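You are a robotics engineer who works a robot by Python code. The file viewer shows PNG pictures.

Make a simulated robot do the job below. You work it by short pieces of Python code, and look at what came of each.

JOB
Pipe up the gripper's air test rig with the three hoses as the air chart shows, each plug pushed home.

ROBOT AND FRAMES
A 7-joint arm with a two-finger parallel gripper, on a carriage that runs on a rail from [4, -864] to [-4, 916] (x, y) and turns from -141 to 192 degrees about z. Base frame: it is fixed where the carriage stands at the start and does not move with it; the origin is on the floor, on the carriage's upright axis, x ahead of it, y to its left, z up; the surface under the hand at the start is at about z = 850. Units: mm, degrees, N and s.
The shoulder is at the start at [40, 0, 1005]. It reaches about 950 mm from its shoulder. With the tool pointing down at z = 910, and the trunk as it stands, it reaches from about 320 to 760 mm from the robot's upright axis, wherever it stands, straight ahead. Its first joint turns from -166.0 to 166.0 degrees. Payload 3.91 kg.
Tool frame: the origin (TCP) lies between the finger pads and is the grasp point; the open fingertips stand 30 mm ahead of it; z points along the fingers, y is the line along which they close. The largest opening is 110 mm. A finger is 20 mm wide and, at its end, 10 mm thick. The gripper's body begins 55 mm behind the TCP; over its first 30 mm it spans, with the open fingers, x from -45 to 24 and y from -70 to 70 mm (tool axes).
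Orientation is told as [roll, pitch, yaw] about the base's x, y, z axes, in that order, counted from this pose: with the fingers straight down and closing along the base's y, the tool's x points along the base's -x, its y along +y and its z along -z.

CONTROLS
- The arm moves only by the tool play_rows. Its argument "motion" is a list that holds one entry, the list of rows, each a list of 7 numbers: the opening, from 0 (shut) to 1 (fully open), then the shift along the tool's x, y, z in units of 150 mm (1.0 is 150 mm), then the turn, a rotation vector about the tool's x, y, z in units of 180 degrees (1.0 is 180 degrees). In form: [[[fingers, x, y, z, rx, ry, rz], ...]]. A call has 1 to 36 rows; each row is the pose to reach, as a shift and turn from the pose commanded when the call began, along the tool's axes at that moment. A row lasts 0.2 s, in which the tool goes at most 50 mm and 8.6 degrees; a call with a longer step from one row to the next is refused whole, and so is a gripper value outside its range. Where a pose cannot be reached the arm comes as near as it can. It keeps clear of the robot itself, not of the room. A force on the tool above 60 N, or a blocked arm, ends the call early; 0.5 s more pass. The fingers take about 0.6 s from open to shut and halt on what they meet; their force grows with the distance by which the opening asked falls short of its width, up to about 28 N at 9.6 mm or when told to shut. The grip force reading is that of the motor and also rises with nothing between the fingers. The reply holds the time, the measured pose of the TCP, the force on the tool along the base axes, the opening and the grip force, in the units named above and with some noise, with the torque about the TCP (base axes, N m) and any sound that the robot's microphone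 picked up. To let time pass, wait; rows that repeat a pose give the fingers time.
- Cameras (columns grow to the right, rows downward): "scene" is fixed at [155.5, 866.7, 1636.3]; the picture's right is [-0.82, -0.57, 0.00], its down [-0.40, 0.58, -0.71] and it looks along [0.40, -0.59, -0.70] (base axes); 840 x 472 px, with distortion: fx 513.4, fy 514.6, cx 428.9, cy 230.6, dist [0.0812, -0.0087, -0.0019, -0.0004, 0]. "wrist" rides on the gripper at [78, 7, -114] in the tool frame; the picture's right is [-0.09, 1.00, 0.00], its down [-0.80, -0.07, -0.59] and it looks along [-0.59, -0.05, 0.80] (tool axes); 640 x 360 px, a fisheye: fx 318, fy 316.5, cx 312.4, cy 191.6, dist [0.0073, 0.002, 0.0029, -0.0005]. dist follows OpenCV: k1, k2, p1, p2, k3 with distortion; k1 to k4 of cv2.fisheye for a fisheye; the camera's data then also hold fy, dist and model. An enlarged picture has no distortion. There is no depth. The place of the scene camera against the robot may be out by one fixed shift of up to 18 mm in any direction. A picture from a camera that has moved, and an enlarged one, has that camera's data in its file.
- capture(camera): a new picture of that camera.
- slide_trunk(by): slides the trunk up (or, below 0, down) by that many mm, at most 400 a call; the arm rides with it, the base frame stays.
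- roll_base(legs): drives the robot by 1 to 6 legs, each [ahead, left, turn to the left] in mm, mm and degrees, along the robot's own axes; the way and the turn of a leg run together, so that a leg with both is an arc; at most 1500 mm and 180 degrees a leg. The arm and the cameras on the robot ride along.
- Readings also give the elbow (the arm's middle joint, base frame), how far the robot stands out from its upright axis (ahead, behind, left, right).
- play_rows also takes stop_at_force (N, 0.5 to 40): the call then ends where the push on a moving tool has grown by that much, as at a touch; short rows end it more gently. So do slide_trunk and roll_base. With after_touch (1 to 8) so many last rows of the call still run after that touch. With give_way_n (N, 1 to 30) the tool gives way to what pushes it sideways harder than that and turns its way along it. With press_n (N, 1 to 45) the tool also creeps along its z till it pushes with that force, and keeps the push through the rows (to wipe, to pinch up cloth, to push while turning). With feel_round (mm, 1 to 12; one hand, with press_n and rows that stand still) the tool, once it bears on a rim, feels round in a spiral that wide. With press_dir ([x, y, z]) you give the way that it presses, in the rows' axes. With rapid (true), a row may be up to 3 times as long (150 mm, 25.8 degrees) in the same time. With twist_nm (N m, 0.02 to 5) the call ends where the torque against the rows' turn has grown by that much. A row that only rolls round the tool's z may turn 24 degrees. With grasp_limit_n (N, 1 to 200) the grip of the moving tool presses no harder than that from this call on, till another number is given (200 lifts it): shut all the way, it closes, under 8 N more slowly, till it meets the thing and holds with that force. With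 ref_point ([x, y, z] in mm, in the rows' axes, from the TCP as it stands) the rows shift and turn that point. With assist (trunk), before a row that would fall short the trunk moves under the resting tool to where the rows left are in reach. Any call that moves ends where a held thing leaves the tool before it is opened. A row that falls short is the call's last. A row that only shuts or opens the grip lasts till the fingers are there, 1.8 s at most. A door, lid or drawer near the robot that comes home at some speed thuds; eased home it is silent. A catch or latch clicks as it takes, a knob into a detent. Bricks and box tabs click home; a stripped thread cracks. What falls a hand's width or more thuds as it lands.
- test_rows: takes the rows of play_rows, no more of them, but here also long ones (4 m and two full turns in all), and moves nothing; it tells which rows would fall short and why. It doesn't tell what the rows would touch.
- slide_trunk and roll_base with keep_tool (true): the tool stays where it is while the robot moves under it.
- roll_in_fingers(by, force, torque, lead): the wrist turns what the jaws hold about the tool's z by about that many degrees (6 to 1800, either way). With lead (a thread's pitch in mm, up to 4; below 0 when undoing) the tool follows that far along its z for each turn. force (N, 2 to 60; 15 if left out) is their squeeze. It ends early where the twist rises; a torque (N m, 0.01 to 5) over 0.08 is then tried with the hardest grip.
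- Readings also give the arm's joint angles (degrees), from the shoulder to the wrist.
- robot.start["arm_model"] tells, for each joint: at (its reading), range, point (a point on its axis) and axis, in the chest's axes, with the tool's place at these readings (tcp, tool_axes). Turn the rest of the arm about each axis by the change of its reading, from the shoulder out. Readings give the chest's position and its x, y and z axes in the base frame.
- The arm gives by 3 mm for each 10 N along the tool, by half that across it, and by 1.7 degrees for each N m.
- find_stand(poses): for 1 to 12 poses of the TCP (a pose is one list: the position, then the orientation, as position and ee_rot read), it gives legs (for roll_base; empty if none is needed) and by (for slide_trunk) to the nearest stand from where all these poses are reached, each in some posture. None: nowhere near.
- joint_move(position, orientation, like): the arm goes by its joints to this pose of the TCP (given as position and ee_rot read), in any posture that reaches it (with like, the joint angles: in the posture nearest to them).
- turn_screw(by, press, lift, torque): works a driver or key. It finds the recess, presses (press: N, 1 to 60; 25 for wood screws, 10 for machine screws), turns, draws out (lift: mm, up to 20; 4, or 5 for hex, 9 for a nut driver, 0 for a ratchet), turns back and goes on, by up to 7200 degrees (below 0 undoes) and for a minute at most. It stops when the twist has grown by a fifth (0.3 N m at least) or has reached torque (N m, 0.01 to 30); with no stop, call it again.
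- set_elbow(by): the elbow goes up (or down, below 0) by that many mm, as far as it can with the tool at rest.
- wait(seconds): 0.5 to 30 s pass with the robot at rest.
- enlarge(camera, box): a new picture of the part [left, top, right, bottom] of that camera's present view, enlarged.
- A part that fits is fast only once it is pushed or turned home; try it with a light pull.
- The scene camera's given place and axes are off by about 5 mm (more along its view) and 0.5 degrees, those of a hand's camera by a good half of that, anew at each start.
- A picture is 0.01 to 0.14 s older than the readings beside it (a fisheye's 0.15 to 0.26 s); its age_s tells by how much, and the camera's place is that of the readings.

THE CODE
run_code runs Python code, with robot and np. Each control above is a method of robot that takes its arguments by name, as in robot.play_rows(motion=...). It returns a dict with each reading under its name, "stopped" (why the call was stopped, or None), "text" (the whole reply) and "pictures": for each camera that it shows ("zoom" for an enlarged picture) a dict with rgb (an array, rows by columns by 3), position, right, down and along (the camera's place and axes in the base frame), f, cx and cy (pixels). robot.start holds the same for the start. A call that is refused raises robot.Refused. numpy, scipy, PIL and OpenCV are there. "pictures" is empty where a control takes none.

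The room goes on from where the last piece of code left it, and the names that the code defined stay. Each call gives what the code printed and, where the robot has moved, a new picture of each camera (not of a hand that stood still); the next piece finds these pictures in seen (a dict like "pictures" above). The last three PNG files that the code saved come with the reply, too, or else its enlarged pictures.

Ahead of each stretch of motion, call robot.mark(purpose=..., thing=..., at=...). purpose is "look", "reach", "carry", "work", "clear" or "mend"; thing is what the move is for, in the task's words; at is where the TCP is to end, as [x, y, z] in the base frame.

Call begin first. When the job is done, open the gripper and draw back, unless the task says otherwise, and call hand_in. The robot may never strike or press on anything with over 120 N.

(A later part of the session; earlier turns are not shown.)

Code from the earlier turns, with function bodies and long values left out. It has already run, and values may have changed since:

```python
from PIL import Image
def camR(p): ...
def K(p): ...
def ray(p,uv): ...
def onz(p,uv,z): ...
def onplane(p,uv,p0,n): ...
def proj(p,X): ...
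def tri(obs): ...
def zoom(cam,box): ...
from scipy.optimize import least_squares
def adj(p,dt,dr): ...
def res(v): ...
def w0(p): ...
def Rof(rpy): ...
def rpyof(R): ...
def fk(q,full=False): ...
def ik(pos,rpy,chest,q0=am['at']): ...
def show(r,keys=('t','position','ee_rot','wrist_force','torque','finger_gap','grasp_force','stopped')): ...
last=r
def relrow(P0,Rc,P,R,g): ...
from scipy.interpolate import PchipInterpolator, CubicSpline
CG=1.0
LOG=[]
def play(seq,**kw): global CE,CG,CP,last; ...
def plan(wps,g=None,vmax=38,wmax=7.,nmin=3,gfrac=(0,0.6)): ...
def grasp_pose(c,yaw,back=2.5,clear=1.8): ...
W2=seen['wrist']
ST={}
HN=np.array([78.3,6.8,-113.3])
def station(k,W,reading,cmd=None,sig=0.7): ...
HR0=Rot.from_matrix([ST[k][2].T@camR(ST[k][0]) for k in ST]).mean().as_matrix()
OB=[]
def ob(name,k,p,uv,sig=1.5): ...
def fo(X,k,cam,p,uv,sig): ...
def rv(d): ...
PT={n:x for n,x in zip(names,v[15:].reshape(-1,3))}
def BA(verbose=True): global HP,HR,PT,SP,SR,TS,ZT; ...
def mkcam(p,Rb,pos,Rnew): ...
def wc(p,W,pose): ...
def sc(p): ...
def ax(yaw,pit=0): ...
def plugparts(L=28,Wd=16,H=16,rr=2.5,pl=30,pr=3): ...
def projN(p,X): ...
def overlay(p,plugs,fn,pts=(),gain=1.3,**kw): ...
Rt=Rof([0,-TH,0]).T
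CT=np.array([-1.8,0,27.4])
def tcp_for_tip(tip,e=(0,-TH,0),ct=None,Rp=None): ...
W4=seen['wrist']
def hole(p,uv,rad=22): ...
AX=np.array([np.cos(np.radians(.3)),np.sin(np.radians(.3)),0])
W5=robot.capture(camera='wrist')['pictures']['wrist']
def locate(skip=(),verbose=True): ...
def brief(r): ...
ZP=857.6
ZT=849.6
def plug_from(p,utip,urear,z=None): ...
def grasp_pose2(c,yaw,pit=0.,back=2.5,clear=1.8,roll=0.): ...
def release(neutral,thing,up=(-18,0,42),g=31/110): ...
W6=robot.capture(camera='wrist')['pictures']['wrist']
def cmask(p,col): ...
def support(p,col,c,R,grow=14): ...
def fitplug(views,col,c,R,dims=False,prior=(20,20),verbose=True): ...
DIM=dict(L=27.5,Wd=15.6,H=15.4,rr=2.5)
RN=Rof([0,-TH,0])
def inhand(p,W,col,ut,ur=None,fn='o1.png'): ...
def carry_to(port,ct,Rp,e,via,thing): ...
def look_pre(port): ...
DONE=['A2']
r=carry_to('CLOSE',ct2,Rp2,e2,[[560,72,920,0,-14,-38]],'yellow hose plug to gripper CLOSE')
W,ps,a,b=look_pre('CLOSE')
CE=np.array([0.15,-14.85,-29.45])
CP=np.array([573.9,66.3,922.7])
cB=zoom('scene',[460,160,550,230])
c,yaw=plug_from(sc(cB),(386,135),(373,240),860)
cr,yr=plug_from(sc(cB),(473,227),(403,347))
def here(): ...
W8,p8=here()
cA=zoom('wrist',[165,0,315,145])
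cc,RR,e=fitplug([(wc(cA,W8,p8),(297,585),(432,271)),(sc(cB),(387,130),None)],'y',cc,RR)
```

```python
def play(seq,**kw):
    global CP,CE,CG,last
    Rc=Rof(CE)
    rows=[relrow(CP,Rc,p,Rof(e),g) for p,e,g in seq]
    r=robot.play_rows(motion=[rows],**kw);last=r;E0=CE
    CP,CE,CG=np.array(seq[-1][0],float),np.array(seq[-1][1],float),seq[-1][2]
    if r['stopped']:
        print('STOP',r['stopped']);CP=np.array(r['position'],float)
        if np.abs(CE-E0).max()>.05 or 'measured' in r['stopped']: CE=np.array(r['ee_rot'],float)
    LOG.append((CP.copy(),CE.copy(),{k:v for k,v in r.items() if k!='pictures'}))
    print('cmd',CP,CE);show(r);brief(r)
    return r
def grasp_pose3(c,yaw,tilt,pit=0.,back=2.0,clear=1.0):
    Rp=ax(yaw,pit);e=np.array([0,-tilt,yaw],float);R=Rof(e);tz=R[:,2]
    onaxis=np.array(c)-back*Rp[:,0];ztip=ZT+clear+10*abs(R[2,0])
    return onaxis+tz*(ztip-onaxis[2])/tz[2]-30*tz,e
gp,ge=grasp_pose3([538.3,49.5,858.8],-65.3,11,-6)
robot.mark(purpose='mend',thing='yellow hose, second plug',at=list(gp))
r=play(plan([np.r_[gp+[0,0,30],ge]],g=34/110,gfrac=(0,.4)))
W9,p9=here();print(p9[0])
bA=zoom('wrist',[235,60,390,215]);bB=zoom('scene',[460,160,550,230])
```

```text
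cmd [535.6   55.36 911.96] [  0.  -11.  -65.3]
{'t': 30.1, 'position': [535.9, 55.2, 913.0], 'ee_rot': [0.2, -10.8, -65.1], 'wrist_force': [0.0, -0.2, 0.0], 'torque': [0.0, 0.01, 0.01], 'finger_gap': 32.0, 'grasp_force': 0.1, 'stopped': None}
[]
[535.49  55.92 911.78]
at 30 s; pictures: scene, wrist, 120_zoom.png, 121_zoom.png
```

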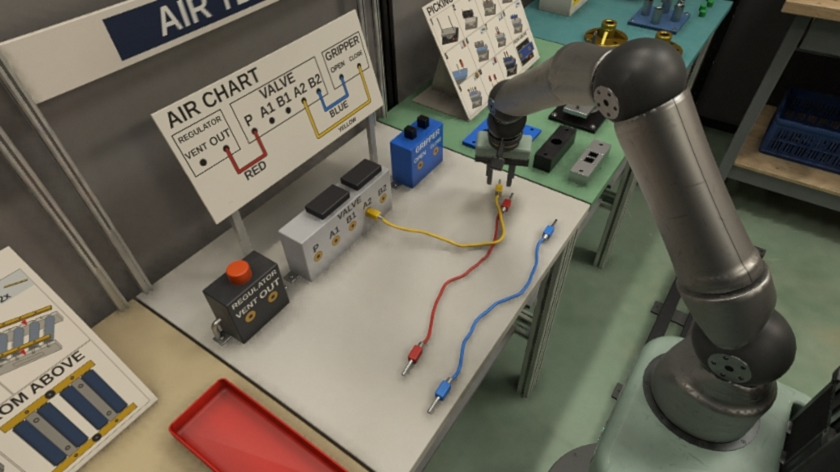

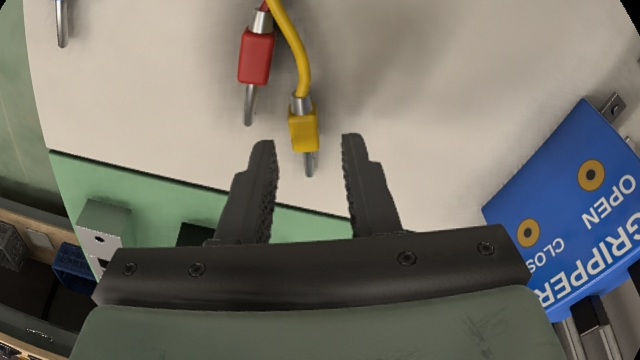

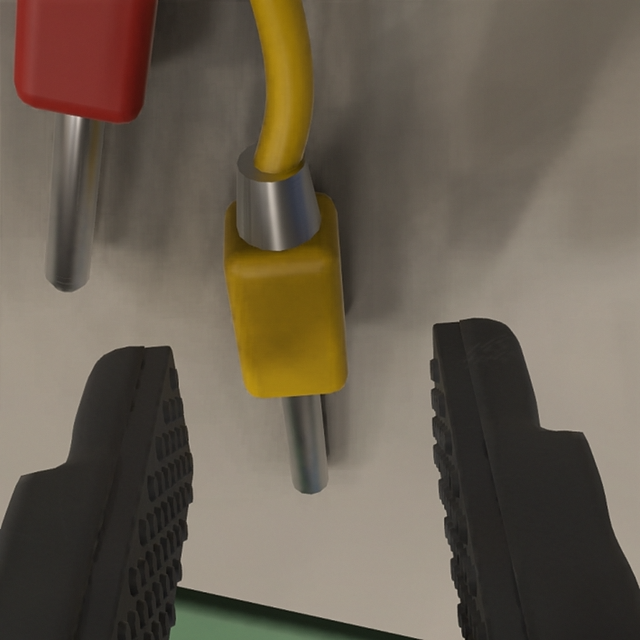

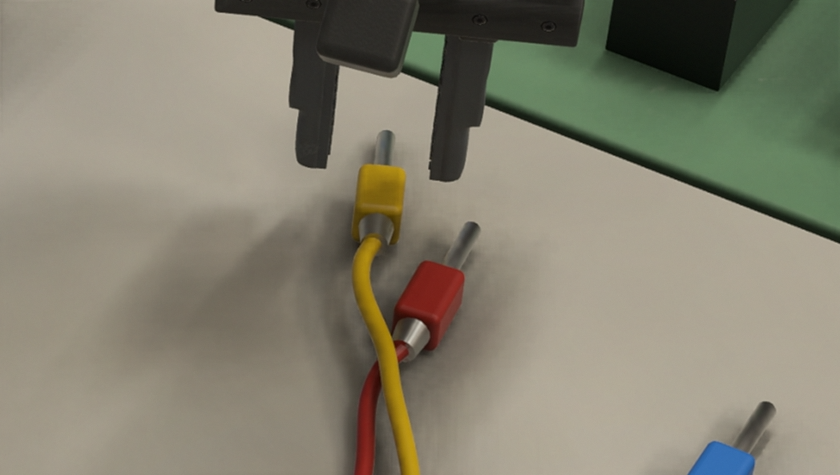

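```python
station(9,W9,last,(CP,CE));p9=ST[9][1:3]
bD=zoom('wrist',[495,140,635,265])
for n in ('OPEN','CLOSE'):
    g=proj(wc(bD,W9,p9),PT[n]);u,a=hole(bD,g,rad=45);print(n,g,u,a);ob(n,9,bD,u,bD['f']/800)
ob('rR',9,bA,(66,280),5)
BA(False);p9=TS[9];print(p9[0],PT['OPEN'],PT['CLOSE'],PT['rR'],PT['g1'],PT['g2'],HP)
cc,RR,e=fitplug([(wc(bA,W9,p9),(312,494),(272,165)),(sc(bB),(387,130),None)],'y',np.array([537,49.5,858.8]),ax(-65.3,-6))
cr,yr=plug_from(sc(cB),(473,227),(403,347))
overlay(wc(bA,W9,p9),[(cc,RR),(cr,ax(yr))],'o1.png',**DIM);overlay(sc(bB),[(cc,RR),(cr,ax(yr))],'o2.png',**DIM)
print(cc+RR[:,0]*41)
for d in (14,30,44): print(ax(e[2]).T@(cr+ax(yr)[:,0]*d-cc))
```

```text
OPEN [370.73 226.02] [354.77 234.83] 1561
CLOSE [118.05 379.51] [105.12 384.28] 737
[536.07  56.62 912.18] [709.   114.71 899.13] [709.25  50.26 899.09] [504.87  41.3  857.47] [710.61 146.73 849.77] [710.29  18.76 849.53] [  79.88    8.   -112.23]
fit [535.67  51.92 861.75] roll 0.0 nose-up -7.5 yaw -65.8 cost 11.2 []
plug [500.11  82.08 857.6 ] yaw -82.0 len 65.8
[552.36  14.86 856.38]
[-28.66 -23.96  -4.15]
[-13.3  -28.45  -4.15]
[  0.13 -32.38  -4.15]
at 30 s; pictures: o1.png, o2.png
```

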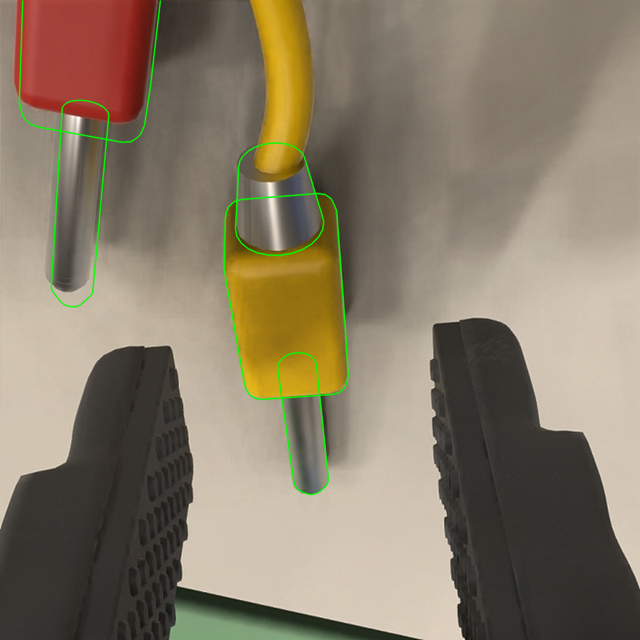

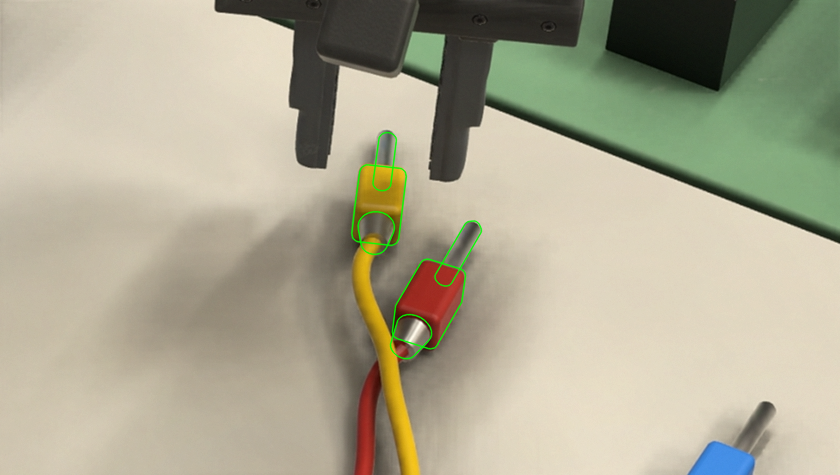

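```python
O9=[o for o in OB if o[1]==9];OB[:]=[o for o in OB if o[1]!=9];S9=ST.pop(9);BA(False)
print(W9['age_s'],W8['age_s'],W6['age_s'],W5['age_s'],W4['age_s'],W2['age_s'])
def f(x):
    P=S9[1]+x[:3];R=rv(x[3:])@S9[2];C=P+R@HP;Rc=R@HR;r=[x[:3]/1.5,x[3:]/np.array([.15,.15,1])]
    for n,k,d,s in O9:
        c=Rc.T@(PT[n]-C);r.append((c/np.linalg.norm(c)-d)/s)
    return np.concatenate(r)
s=least_squares(f,np.zeros(6));print(s.x,s.cost);p9=(S9[1]+s.x[:3],rv(s.x[3:])@S9[2])
cc,RR,e=fitplug([(wc(bA,W9,p9),(312,494),(272,165)),(sc(bB),(387,130),None)],'y',np.array([537,49.5,858.8]),ax(-65.3,-6))
cr,yr=plug_from(sc(cB),(473,227),(403,347))
overlay(wc(bA,W9,p9),[(cc,RR),(cr,ax(yr))],'o1.png',**DIM)
print(cc+RR[:,0]*41)
for d in (14,30,44): print(ax(e[2]).T@(cr+ax(yr)[:,0]*d-cc))
overlay(sc(bB),[(cc,RR)],'o2.png',pts=[p9[0]+p9[1]@np.array([10,s_*16.7,30]) for s_ in(-1,1)],**DIM)
```

```text
0.164 0.183 0.169 0.175 0.169 0.158
[ 0.91  1.24  0.01 -0.   -0.03  0.62] 1.143960984767653
fit [536.75  50.96 860.22] roll 0.4 nose-up -7.0 yaw -65.2 cost 12.6 []
plug [500.7  83.1 857.6] yaw -82.0 len 65.6
[553.83  14.03 855.2 ]
[-30.9  -23.27  -2.62]
[-15.58 -27.89  -2.62]
[ -2.18 -31.94  -2.62]
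at 30 s; pictures: o1.png, o2.png
```

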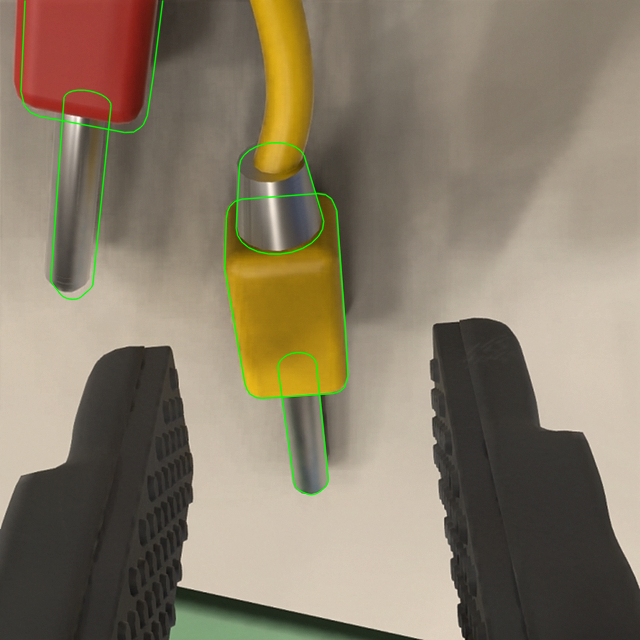

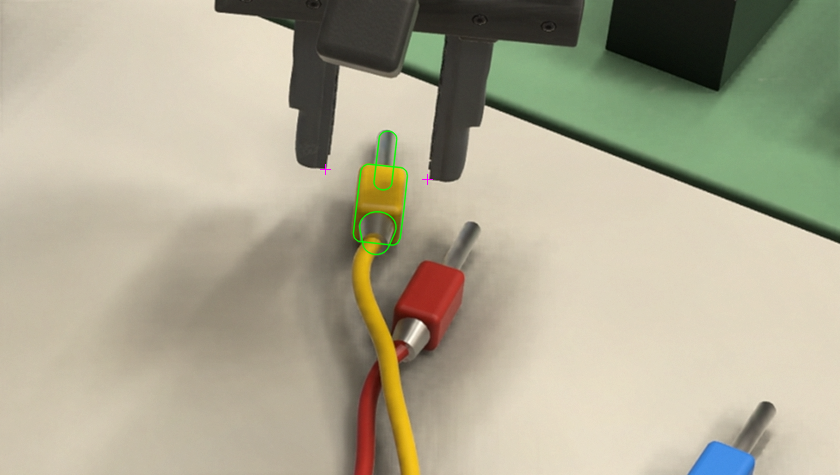

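```python
def plan(wps,g=None,vmax=38,wmax=7.,nmin=4,gfrac=(0,0.6)):
    W=np.array([np.r_[CP,CE]]+[np.array(w,float) for w in wps])
    d=[max(np.linalg.norm(b[:3]-a[:3])/vmax,np.linalg.norm(b[3:]-a[3:])/wmax,1e-3) for a,b in zip(W[:-1],W[1:])]
    s=np.r_[0,np.cumsum(d)];f=PchipInterpolator(s,W)
    u=np.linspace(0,s[-1],400);Q=f(u);dd=np.maximum(np.linalg.norm(np.diff(Q[:,:3],axis=0),axis=1)/vmax,np.linalg.norm(np.diff(Q[:,3:],axis=0),axis=1)/wmax)+1e-9
    L=np.r_[0,np.cumsum(dd)];n=nmin
    while True:
        w=np.minimum(np.interp(np.arange(n),[0,1,2,3],[.25,.55,.85,1]),np.interp(np.arange(n)[::-1],[0,1,2,3],[.04,.3,.7,1]))
        if w.sum()>=L[-1]: break
        n+=1
    t=np.cumsum(w)/w.sum()
    Q=f(np.interp(t*L[-1],L,u));g=CG if g is None else g
    gs=CG+(g-CG)*np.clip((np.arange(1,n+1)/n-gfrac[0])/(gfrac[1]-gfrac[0]),0,1)
    return [(q[:3],q[3:],float(gg)) for q,gg in zip(Q,gs)]
CP=(CP+S9[1])/2
gp,ge=grasp_pose3([537.3,50.3,859.3],-65.3,11,-7,back=2.0,clear=1.0)
r=play(plan([np.r_[gp,ge]],g=27/110,vmax=20,gfrac=(0,.2))+[(gp,ge,0.0)])
W10,ps=here();gA=zoom('wrist',[255,90,385,220])
overlay(wc(gA,W10,ps),[(ps[0]+ps[1]@CT,ps[1]@Rt)],'o1.png',gain=1.8,**DIM)
```

```text
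cmd [534.65  56.06 881.96] [  0.  -11.  -65.3]
{'t': 31.7, 'position': [535.9, 56.5, 882.3], 'ee_rot': [0.1, -10.8, -65.1], 'wrist_force': [0.0, 0.4, -0.7], 'torque': [0.01, -0.02, -0.02], 'finger_gap': 15.0, 'grasp_force': 27.8, 'stopped': None}
[]
at 32 s; pictures: scene, wrist, o1.png
```

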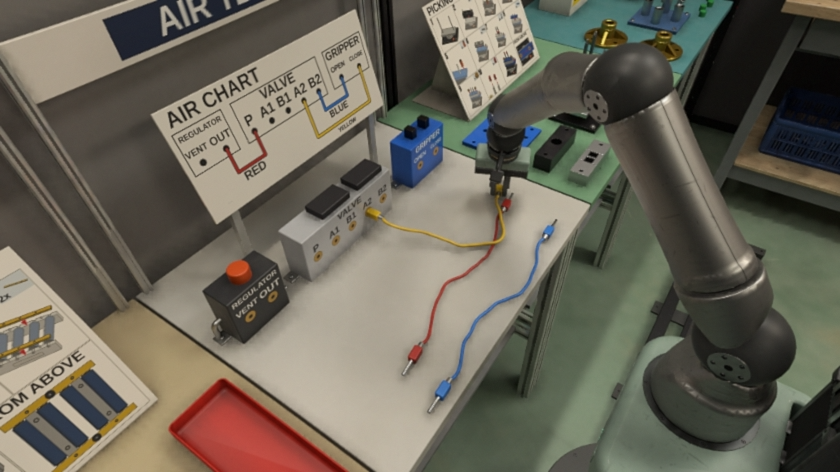

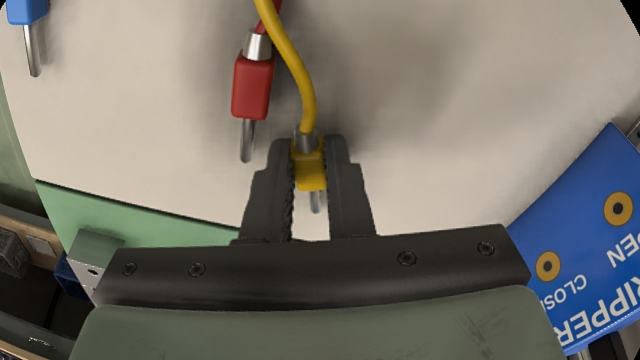

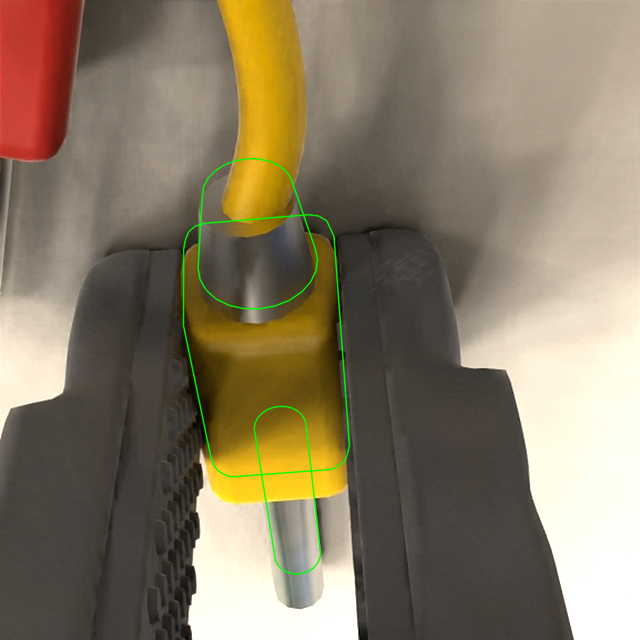

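```python
def inhand(p,W,col,ut,ur=None,fn='o1.png',c0=None,pit0=0.):
    q=wc(p,W,(np.zeros(3),RN));c0=CT if c0 is None else np.array(c0)
    cc,RR,e=fitplug([(q,ut,ur)],col,RN@c0,ax(0,pit0),prior=(1.2,5))
    overlay(q,[(cc,RR)],fn,gain=1.8,**DIM)
    print('ct',RN.T@cc,'tip',cc+44*RR[:,0]);return RN.T@cc,RN.T@RR,e
ct2,Rp2,e2=inhand(gA,W10,'y',(302,608),(247,205),c0=[-2.3,0,24],pit0=2)
assert abs(e2[1])<6
r=carry_to('CLOSE',ct2,Rp2,e2,[[550,56,915,0,-13,-50]],'yellow hose plug to gripper CLOSE')
W,ps,a,b=look_pre('CLOSE')
```

```text
fit [ 10.18  -0.04 -21.29] roll 1.2 nose-up 2.6 yaw 0.2 cost 8.6 []
ct [-2.28 -0.04 23.48] tip [ 54.13   0.1  -19.31]
axis [1.   0.01 0.  ] [644.54  51.39 920.61] [  0.   -17.43   0.12]
cmd [644.54  51.39 920.61] [  0.   -17.43   0.12]
{'t': 34.5, 'position': [644.1, 50.6, 920.9], 'ee_rot': [-0.1, -17.4, 0.2], 'wrist_force': [0.4, 0.5, 0.0], 'torque': [-0.02, 0.02, 0.0], 'finger_gap': 15.0, 'grasp_force': 27.4, 'stopped': None}
[]
located ['OPEN'] [645.3   51.76 919.26] [  0.01 -17.43   0.16] cost 0.93
at 35 s; pictures: scene, wrist, o1.png, a.png, b.png
```

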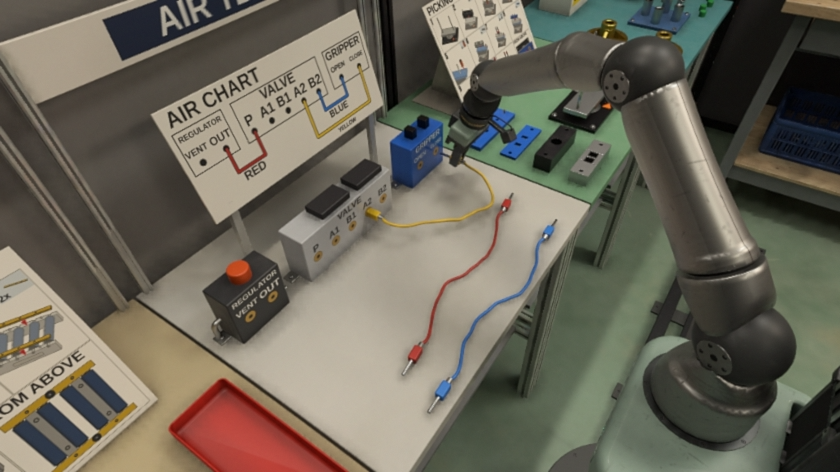

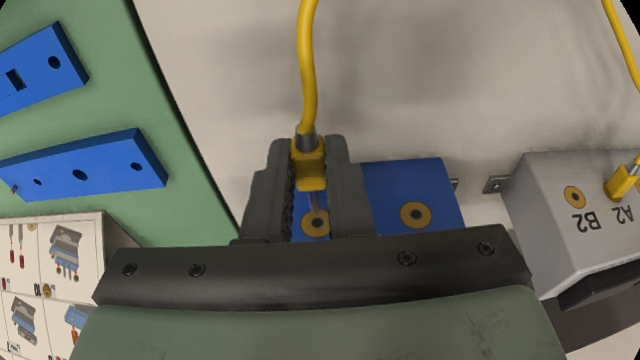

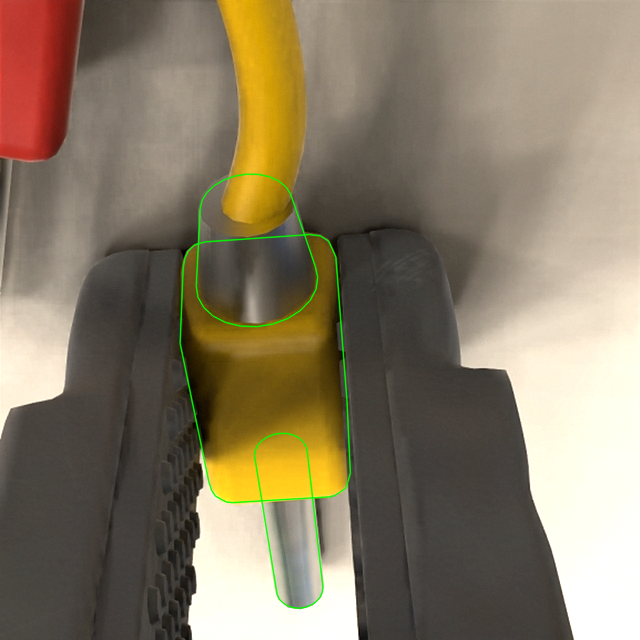

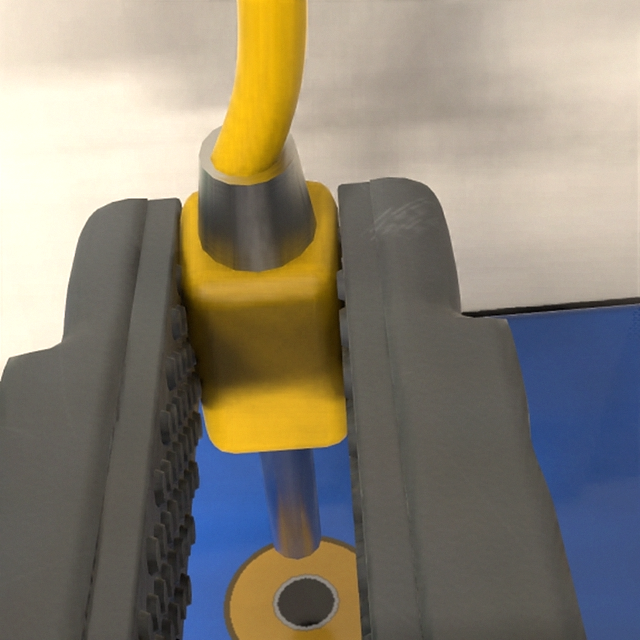

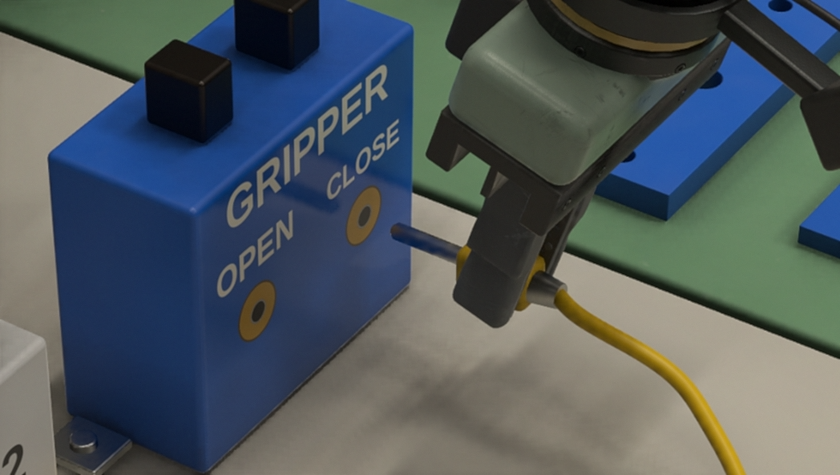

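```python
def align(port,W,ps,a,b,ct,Rp,utw,uts,uhw):
    P=(np.array(last['position'])+CP+2*ps[0])/4;R=ps[1]
    uh,ar=hole(a,uhw,rad=55)
    o,d=ray(wc(a,W,(P,R)),uh);v_=PT[port]-o;P=P+(v_-d*(v_@d));ps=(P,R)
    qa,qb=wc(a,W,ps),sc(b);c=P+R@ct;A=(R@Rp)[:,0];t=c+41*A
    def centre(q,ut):
        u=projN(q,np.array([t,c]));dd=(u[0]-u[1])/np.linalg.norm(u[0]-u[1]);return np.array(ut)-dd*3*q['f']/np.linalg.norm(t-q['position'])
    o,d=ray(qa,centre(qa,utw));t1=o+d*((t-o)@d)+3*A
    out=[t1]
    if uts is not None:
        t2,er=tri([(qa,centre(qa,utw)),(qb,centre(qb,uts))]);t2=o+d*((t2-o)@d)+3*A;out.append(t2);print('stereo miss',er)
    offs=[ax(.3).T@(PT[port]-x) for x in out];print('hole px',uh,ar,'pose',P,'axis',A.round(3).tolist(),'offsets',offs)
    return np.mean(offs,0)
off=align('CLOSE',W,ps,a,b,ct2,Rp2,(299,558),(391,229),(305,602));print(off)
```

```text
stereo miss [0.15, 0.15]
hole px [305.67 602.08] 2930 pose [644.59  51.56 919.63] axis [1.0, 0.006, 0.0] offsets [array([12.03,  0.14,  1.07]), array([11.47,  0.17,  1.44])]
[11.75  0.16  1.26]
at 35 s; pictures: none, as the robot has not moved
```

```python
def insert(port,off,thing,over=10.5):
    global HOME
    e=CE.copy();base=CP+ax(.3)@np.array([0,off[1],off[2]]);HOME=base+(off[0]+30)*AX
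    robot.mark(purpose='work',thing=thing,at=list(HOME))
    r=play([(HOME+d*AX,e,0.) for d in (-39,-35,-31.5,-29,-26,-22)],stop_at_force=6)
    if r['stopped']: return r
    r=play([(HOME+d*AX,e,0.) for d in (-18,-13.5,-9,-5,-1,2.5,5.5,8,over,over)],stop_at_force=30)
    return r
def gap(port,ct,Rp):
    W,ps=locate(skip=DONE+[port]);g=ax(.3).T@(PT[port]-ps[0]-ps[1]@(ct+14*Rp[:,0]));print('gap',g)
    z_=zoom('wrist',[255,90,385,220]);overlay(wc(z_,W,ps),[(ps[0]+ps[1]@ct,ps[1]@Rp)],'o1.png',gain=2.3,pts=[PT[port]+[0,0,11]],**DIM)
r=insert('CLOSE',off,'yellow hose plug into gripper CLOSE')
gap('CLOSE',ct2,Rp2)
```

```text
cmd [664.29  51.65 921.87] [  0.   -17.43   0.12]
{'t': 36.1, 'position': [665.3, 53.0, 921.2], 'ee_rot': [-0.1, -17.3, 0.1], 'wrist_force': [-0.3, 0.9, -0.4], 'torque': [0.0, 0.01, -0.02], 'finger_gap': 15.0, 'grasp_force': 27.9, 'stopped': None}
[]
cmd [696.79  51.82 921.87] [  0.   -17.43   0.12]
{'t': 38.2, 'position': [687.3, 52.2, 921.6], 'ee_rot': [0.1, -15.9, 0.1], 'wrist_force': [-27.2, 3.2, 2.5], 'torque': [0.09, 0.5, 0.12], 'finger_gap': 15.0, 'grasp_force': 28.2, 'stopped': None}
['heard: snap']
located [] [686.49  51.72 922.23] [ -0.03 -15.97   0.26] cost 0.00
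gap [ 0.61 -0.15 -1.04]
at 38 s; pictures: scene, wrist, o1.png
```

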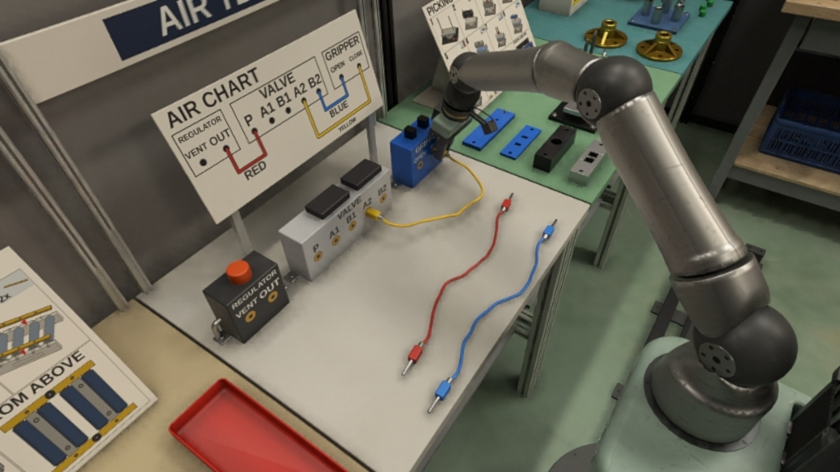

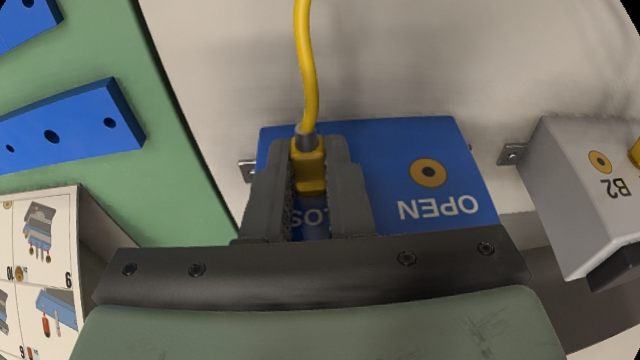

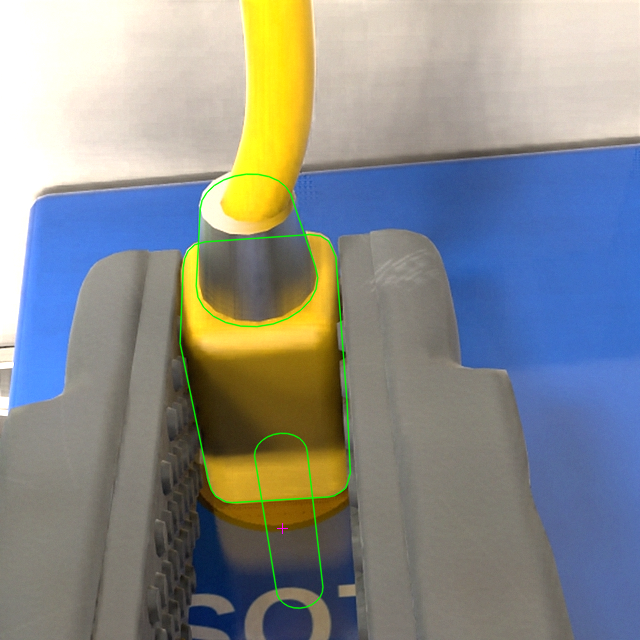

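```python
def pull(d=-1.2):
    e=CE.copy();r=play([(HOME+x*AX,e,0.) for x in (5,.5,d,d)]);return r
r=pull()
assert r['wrist_force'][0]>2.5 and r['position'][0]>HOME[0]-2.5
DONE.append('CLOSE')
r=release(HOME+.3*AX,'yellow hose plug in gripper CLOSE')
gp,ge=grasp_pose3([446.3,502.6,ZP],96.4,15)
robot.mark(purpose='reach',thing='red hose plug',at=list(gp))
r=play(plan([[590,200,1000,0,-16,32],np.r_[gp+[0,0,45],ge]],g=34/110))
W,ps=here();print(ps[0])
bA=zoom('wrist',[235,50,390,205]);bB=zoom('scene',[370,315,460,385]);bC=zoom('scene',[350,115,530,250])
```

```text
cmd [685.09  51.76 921.87] [  0.   -17.43   0.12]
{'t': 39.1, 'position': [687.2, 52.8, 921.3], 'ee_rot': [-0.2, -17.3, 0.3], 'wrist_force': [3.6, -1.5, -1.1], 'torque': [-0.04, 0.05, -0.04], 'finger_gap': 15.0, 'grasp_force': 28.0, 'stopped': None}
[]
cmd [668.59  51.76 963.87] [  0.   -17.43   0.12]
{'t': 40.7, 'position': [669.4, 53.3, 963.9], 'ee_rot': [-0.2, -17.3, 0.2], 'wrist_force': [0.5, 0.3, 0.1], 'torque': [0.0, 0.01, -0.01], 'finger_gap': 30.8, 'grasp_force': 0.1, 'stopped': None}
[]
cmd [447.26 494.07 927.17] [  0.  -15.   96.4]
{'t': 44.6, 'position': [446.0, 495.7, 928.9], 'ee_rot': [0.1, -14.9, 96.4], 'wrist_force': [0.6, -0.1, -0.7], 'torque': [-0.01, -0.01, 0.0], 'finger_gap': 33.9, 'grasp_force': 0.0, 'stopped': None}
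[]
[446.78 495.47 927.05]
at 45 s; pictures: scene, wrist, 146_zoom.png, 147_zoom.png, 148_zoom.png
```

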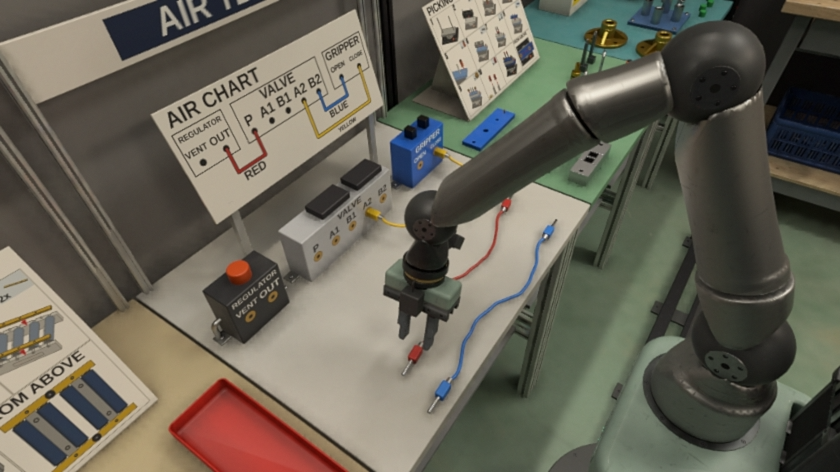

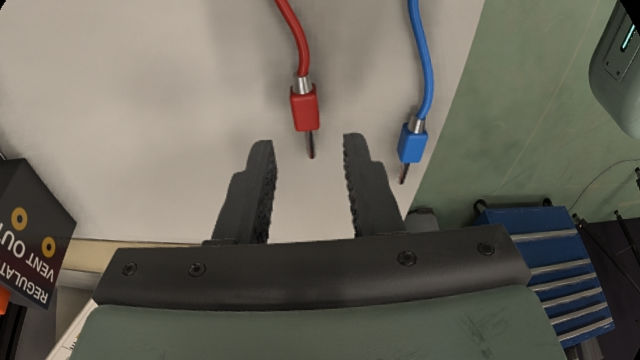

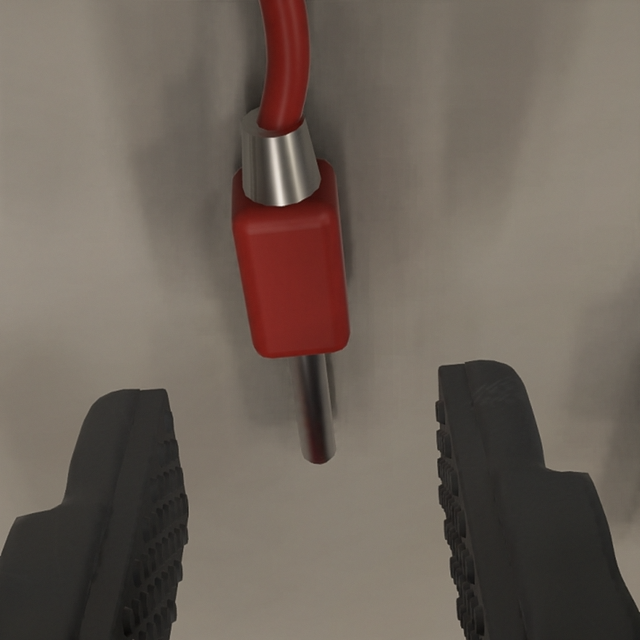

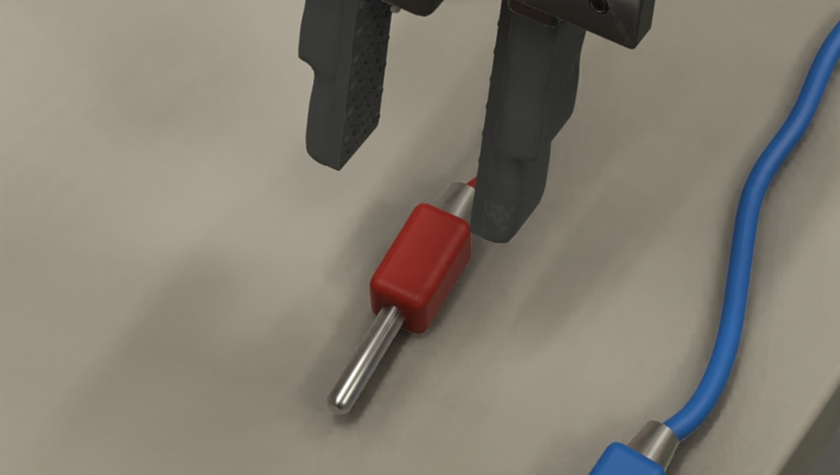

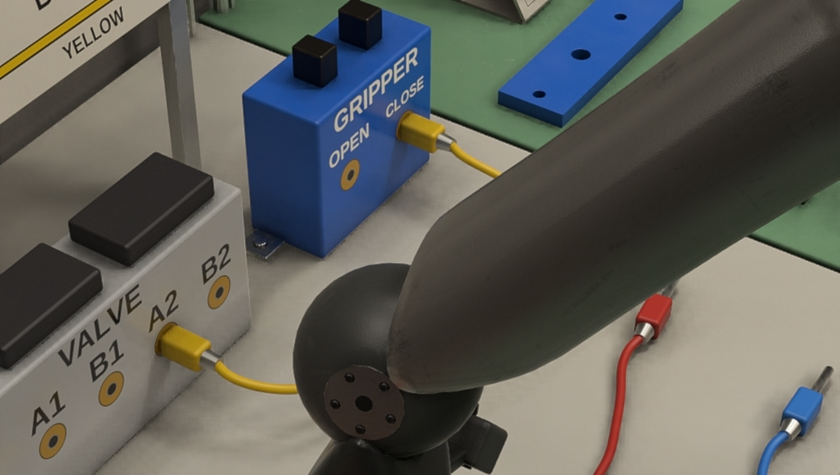

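```python
def best(ps): return ((np.array(last['position'])+CP+1.5*ps[0])/3.5,ps[1])
def grip(c,yaw,tilt=15,pit=0.,g=28/110,**kw):
    gp,ge=grasp_pose3(c,yaw,tilt,pit,**kw)
    r=play(plan([np.r_[gp,ge]],g=g,vmax=22,gfrac=(0,.3))+[(gp,ge,0.0)])
    W,ps=here();z_=zoom('wrist',[255,90,385,220])
    overlay(wc(z_,W,ps),[(ps[0]+ps[1]@np.array([-2,0,25]),ps[1]@Rof([0,-(tilt-pit),0]).T)],'o1.png',gain=1.8,**DIM)
    return W,z_
ps=best(ps);CP=ps[0].copy()
cc,RR,e=fitplug([(wc(bA,W,ps),(320,464),(273,122)),(sc(bB),(334,413),None)],'r',np.array([446.3,502.6,ZP]),ax(96.4))
assert np.linalg.norm(cc-[446.3,502.6,ZP])<4
W,gA=grip([cc[0],cc[1],ZP],e[2])
```

```text
fit [447.39 503.47 858.  ] roll -0.1 nose-up -0.8 yaw 97.2 cost 6.6 []
cmd [448.46 494.96 882.17] [  0.   -15.    97.19]
{'t': 46.4, 'position': [449.3, 493.8, 882.7], 'ee_rot': [0.2, -15.0, 97.2], 'wrist_force': [-0.2, 0.3, 0.0], 'torque': [0.02, -0.04, 0.03], 'finger_gap': 14.8, 'grasp_force': 27.6, 'stopped': None}
[]
at 46 s; pictures: scene, wrist, o1.png
```

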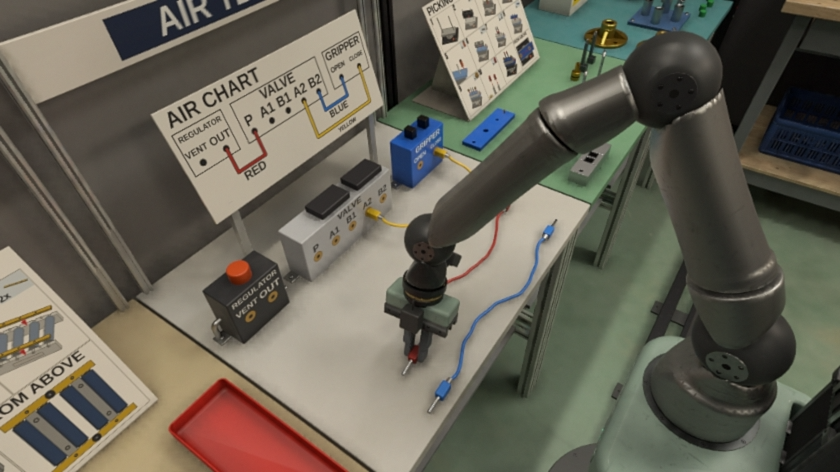

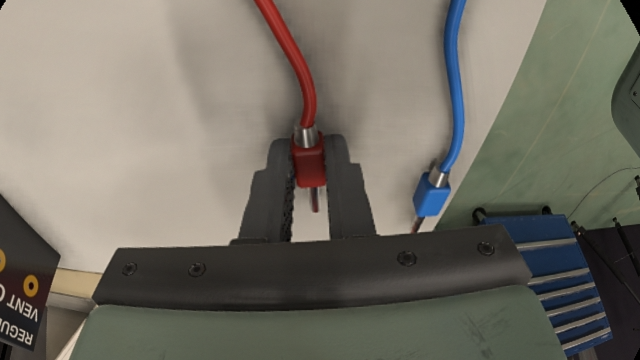

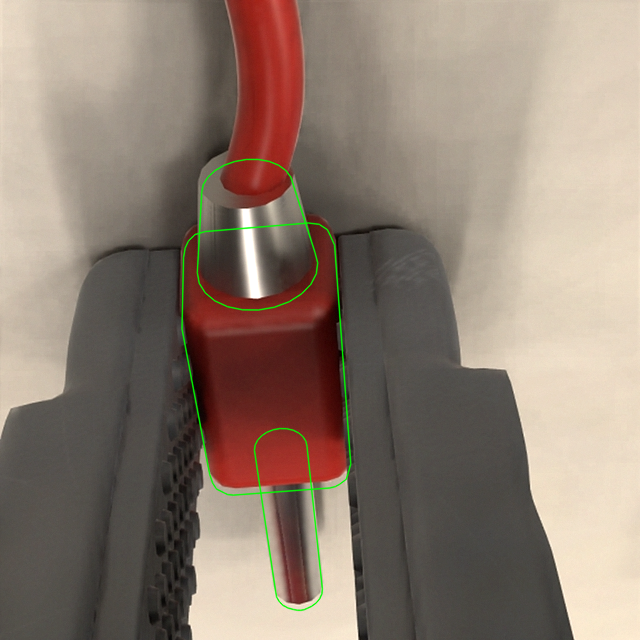

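```python
ct2,Rp2,e2=inhand(gA,W,'r',(302,604),(246,179),c0=[-1,0,25.5],pit0=5)
assert abs(e2[1]+5)<2
r=carry_to('OUT',ct2,Rp2,e2,[[475,520,915,0,-15,84],[585,560,924,0,-15,30]],'red hose plug to regulator OUT')
W,ps,a,b=look_pre('OUT')
```

```text
fit [ 10.03  -0.04 -23.53] roll 0.9 nose-up 5.1 yaw 0.2 cost 3.3 []
ct [-1.38 -0.04 25.54] tip [ 53.86   0.14 -19.61]
axis [1.   0.01 0.  ] [643.02 568.91 923.19] [  0.   -14.89   0.06]
cmd [643.02 568.91 923.19] [  0.   -14.89   0.06]
{'t': 50.3, 'position': [643.0, 567.8, 923.3], 'ee_rot': [0.1, -14.9, 0.2], 'wrist_force': [0.0, -1.0, 0.3], 'torque': [-0.03, 0.02, 0.05], 'finger_gap': 14.8, 'grasp_force': 27.8, 'stopped': None}
[]
located ['VENT'] [643.07 569.32 921.9 ] [  0.05 -14.99   0.07] cost 0.90
at 50 s; pictures: scene, wrist, o1.png, a.png, b.png
```

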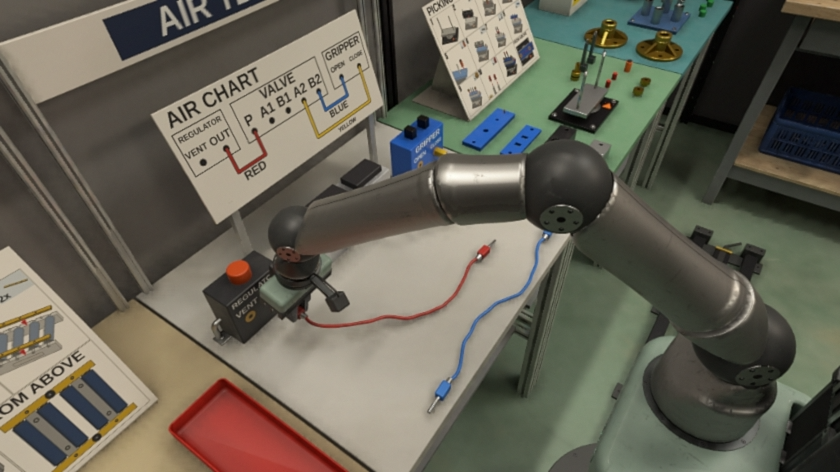

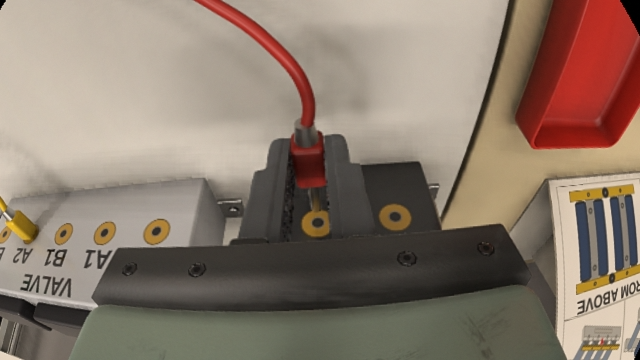

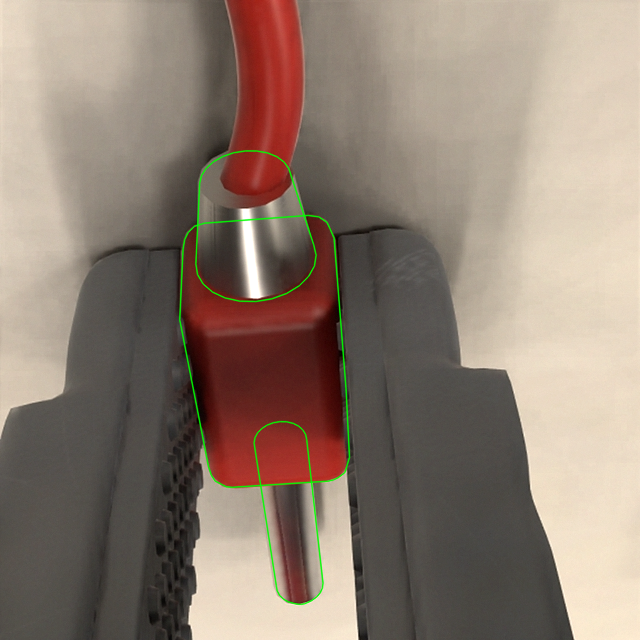

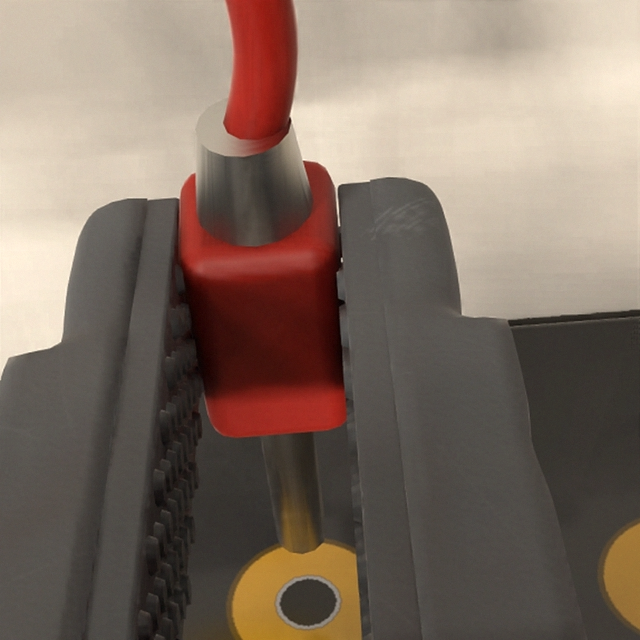

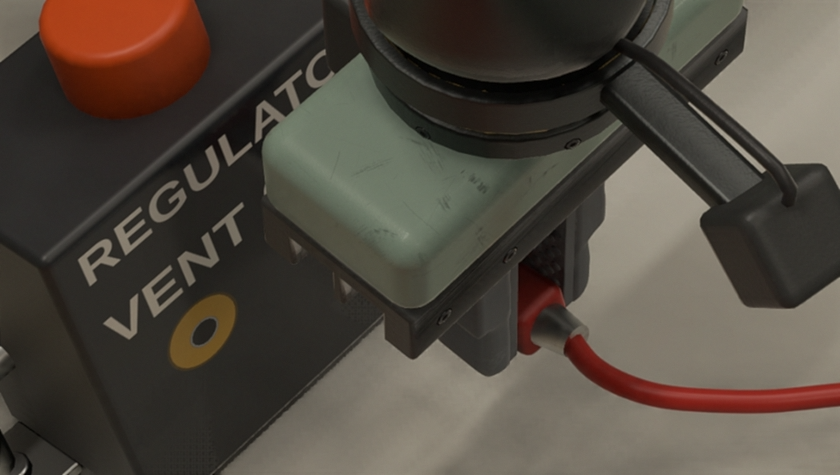

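```python
off=align('OUT',W,ps,a,b,ct2,Rp2,(302,553),None,(308,602));print(off)
assert abs(off[0]-12)<2 and np.abs(off[1:]).max()<2.5
r=insert('OUT',off,'red hose plug into regulator OUT',over=10)
gap('OUT',ct2,Rp2)
fA=zoom('scene',[440,215,530,285]);Image.fromarray(fA['rgb']).save('b.png')
```

```text
hole px [307.97 602.08] 2856 pose [642.83 568.82 922.25] axis [1.0, 0.006, 0.002] offsets [array([12.28, -0.  ,  1.03])]
[12.28 -0.    1.03]
cmd [663.31 569.01 924.22] [  0.   -14.89   0.06]
{'t': 51.9, 'position': [663.5, 567.8, 924.8], 'ee_rot': [0.2, -14.9, 0.3], 'wrist_force': [-0.1, 1.0, 0.9], 'torque': [0.02, -0.04, 0.05], 'finger_gap': 14.8, 'grasp_force': 27.8, 'stopped': None}
[]
cmd [695.31 569.18 924.22] [  0.   -14.89   0.06]
{'t': 54.0, 'position': [686.9, 567.8, 925.4], 'ee_rot': [-0.1, -13.5, 0.2], 'wrist_force': [-27.7, -2.2, 1.5], 'torque': [-0.05, 0.45, -0.03], 'finger_gap': 14.8, 'grasp_force': 28.0, 'stopped': None}
['heard: snap']
located ['VENT'] [686.59 569.76 923.54] [ -0.18 -13.54   0.22] cost 0.23
gap [-1.   -0.59  0.15]
at 54 s; pictures: scene, wrist, o1.png, b.png
```

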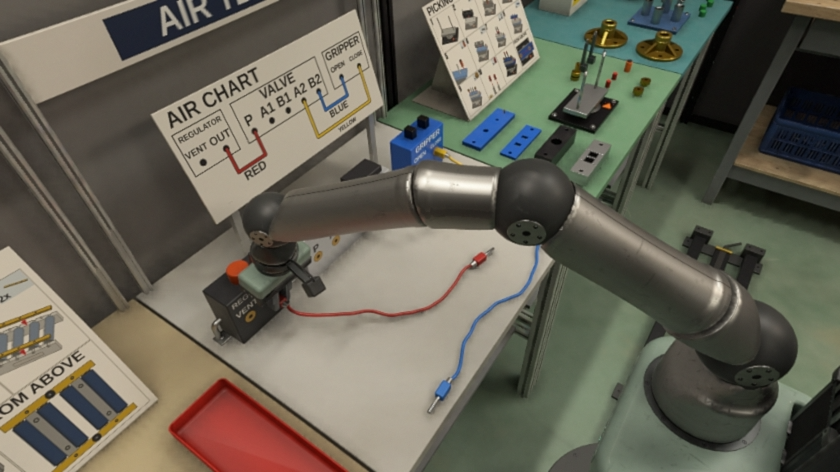

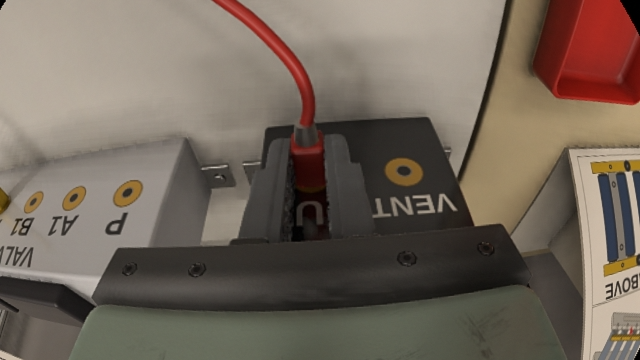

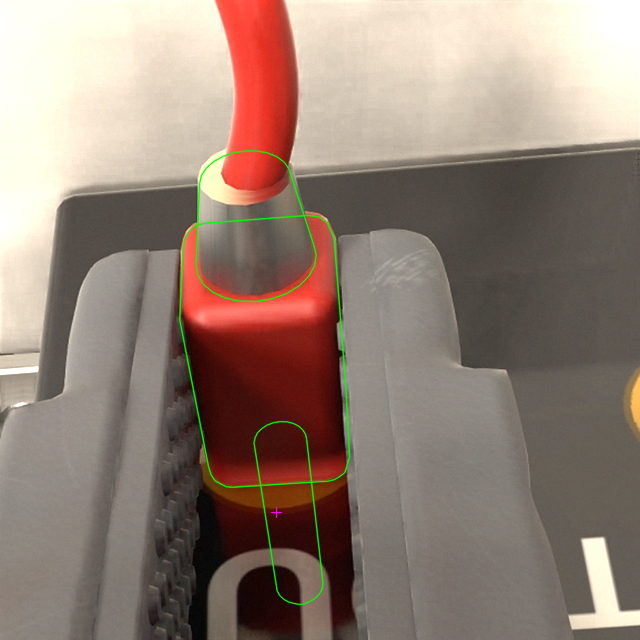

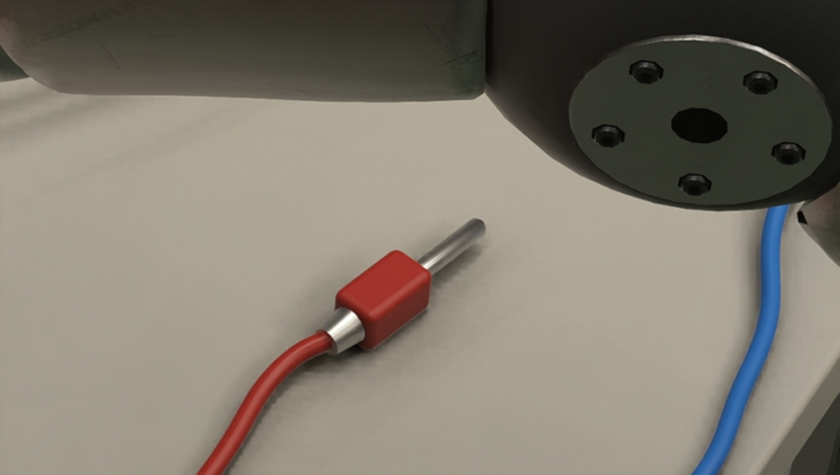

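```python
c,yaw=plug_from(sc(fA),(481,225),(326,340))
r=pull(-1.2)
assert r['wrist_force'][0]>2.5 and r['position'][0]>HOME[0]-2.5
DONE.append('OUT')
r=release(HOME+.6*AX,'red hose plug in regulator OUT')
gp,ge=grasp_pose3(c,yaw,15)
robot.mark(purpose='reach',thing='red hose, second plug',at=list(gp))
r=play(plan([[580,440,990,0,-15,-42],np.r_[gp+[0,0,45],ge]],g=34/110))
W,ps=here();print(ps[0])
bA=zoom('wrist',[235,50,390,205]);bB=zoom('scene',[440,215,530,285]);bC=zoom('scene',[230,255,330,335])
```

```text
plug [467.61 255.16 857.6 ] yaw -102.7 len 67.0
cmd [684.11 569.12 924.22] [  0.   -14.89   0.06]
{'t': 54.9, 'position': [685.3, 568.3, 922.7], 'ee_rot': [0.2, -14.8, 0.3], 'wrist_force': [1.6, 0.8, -0.7], 'torque': [0.05, 0.08, 0.07], 'finger_gap': 14.8, 'grasp_force': 28.1, 'stopped': None}
[]
Traceback (most recent call last):
  File "code48", line 4, in <module>
    assert r['wrist_force'][0]>2.5 and r['position'][0]>HOME[0]-2.5
           ^^^^^^^^^^^^^^^^^^^^^^^^^^^^^^^^^^^^^^^^^^^^^^^^^^^^^^^^
AssertionError
at 55 s; pictures: scene, wrist
```

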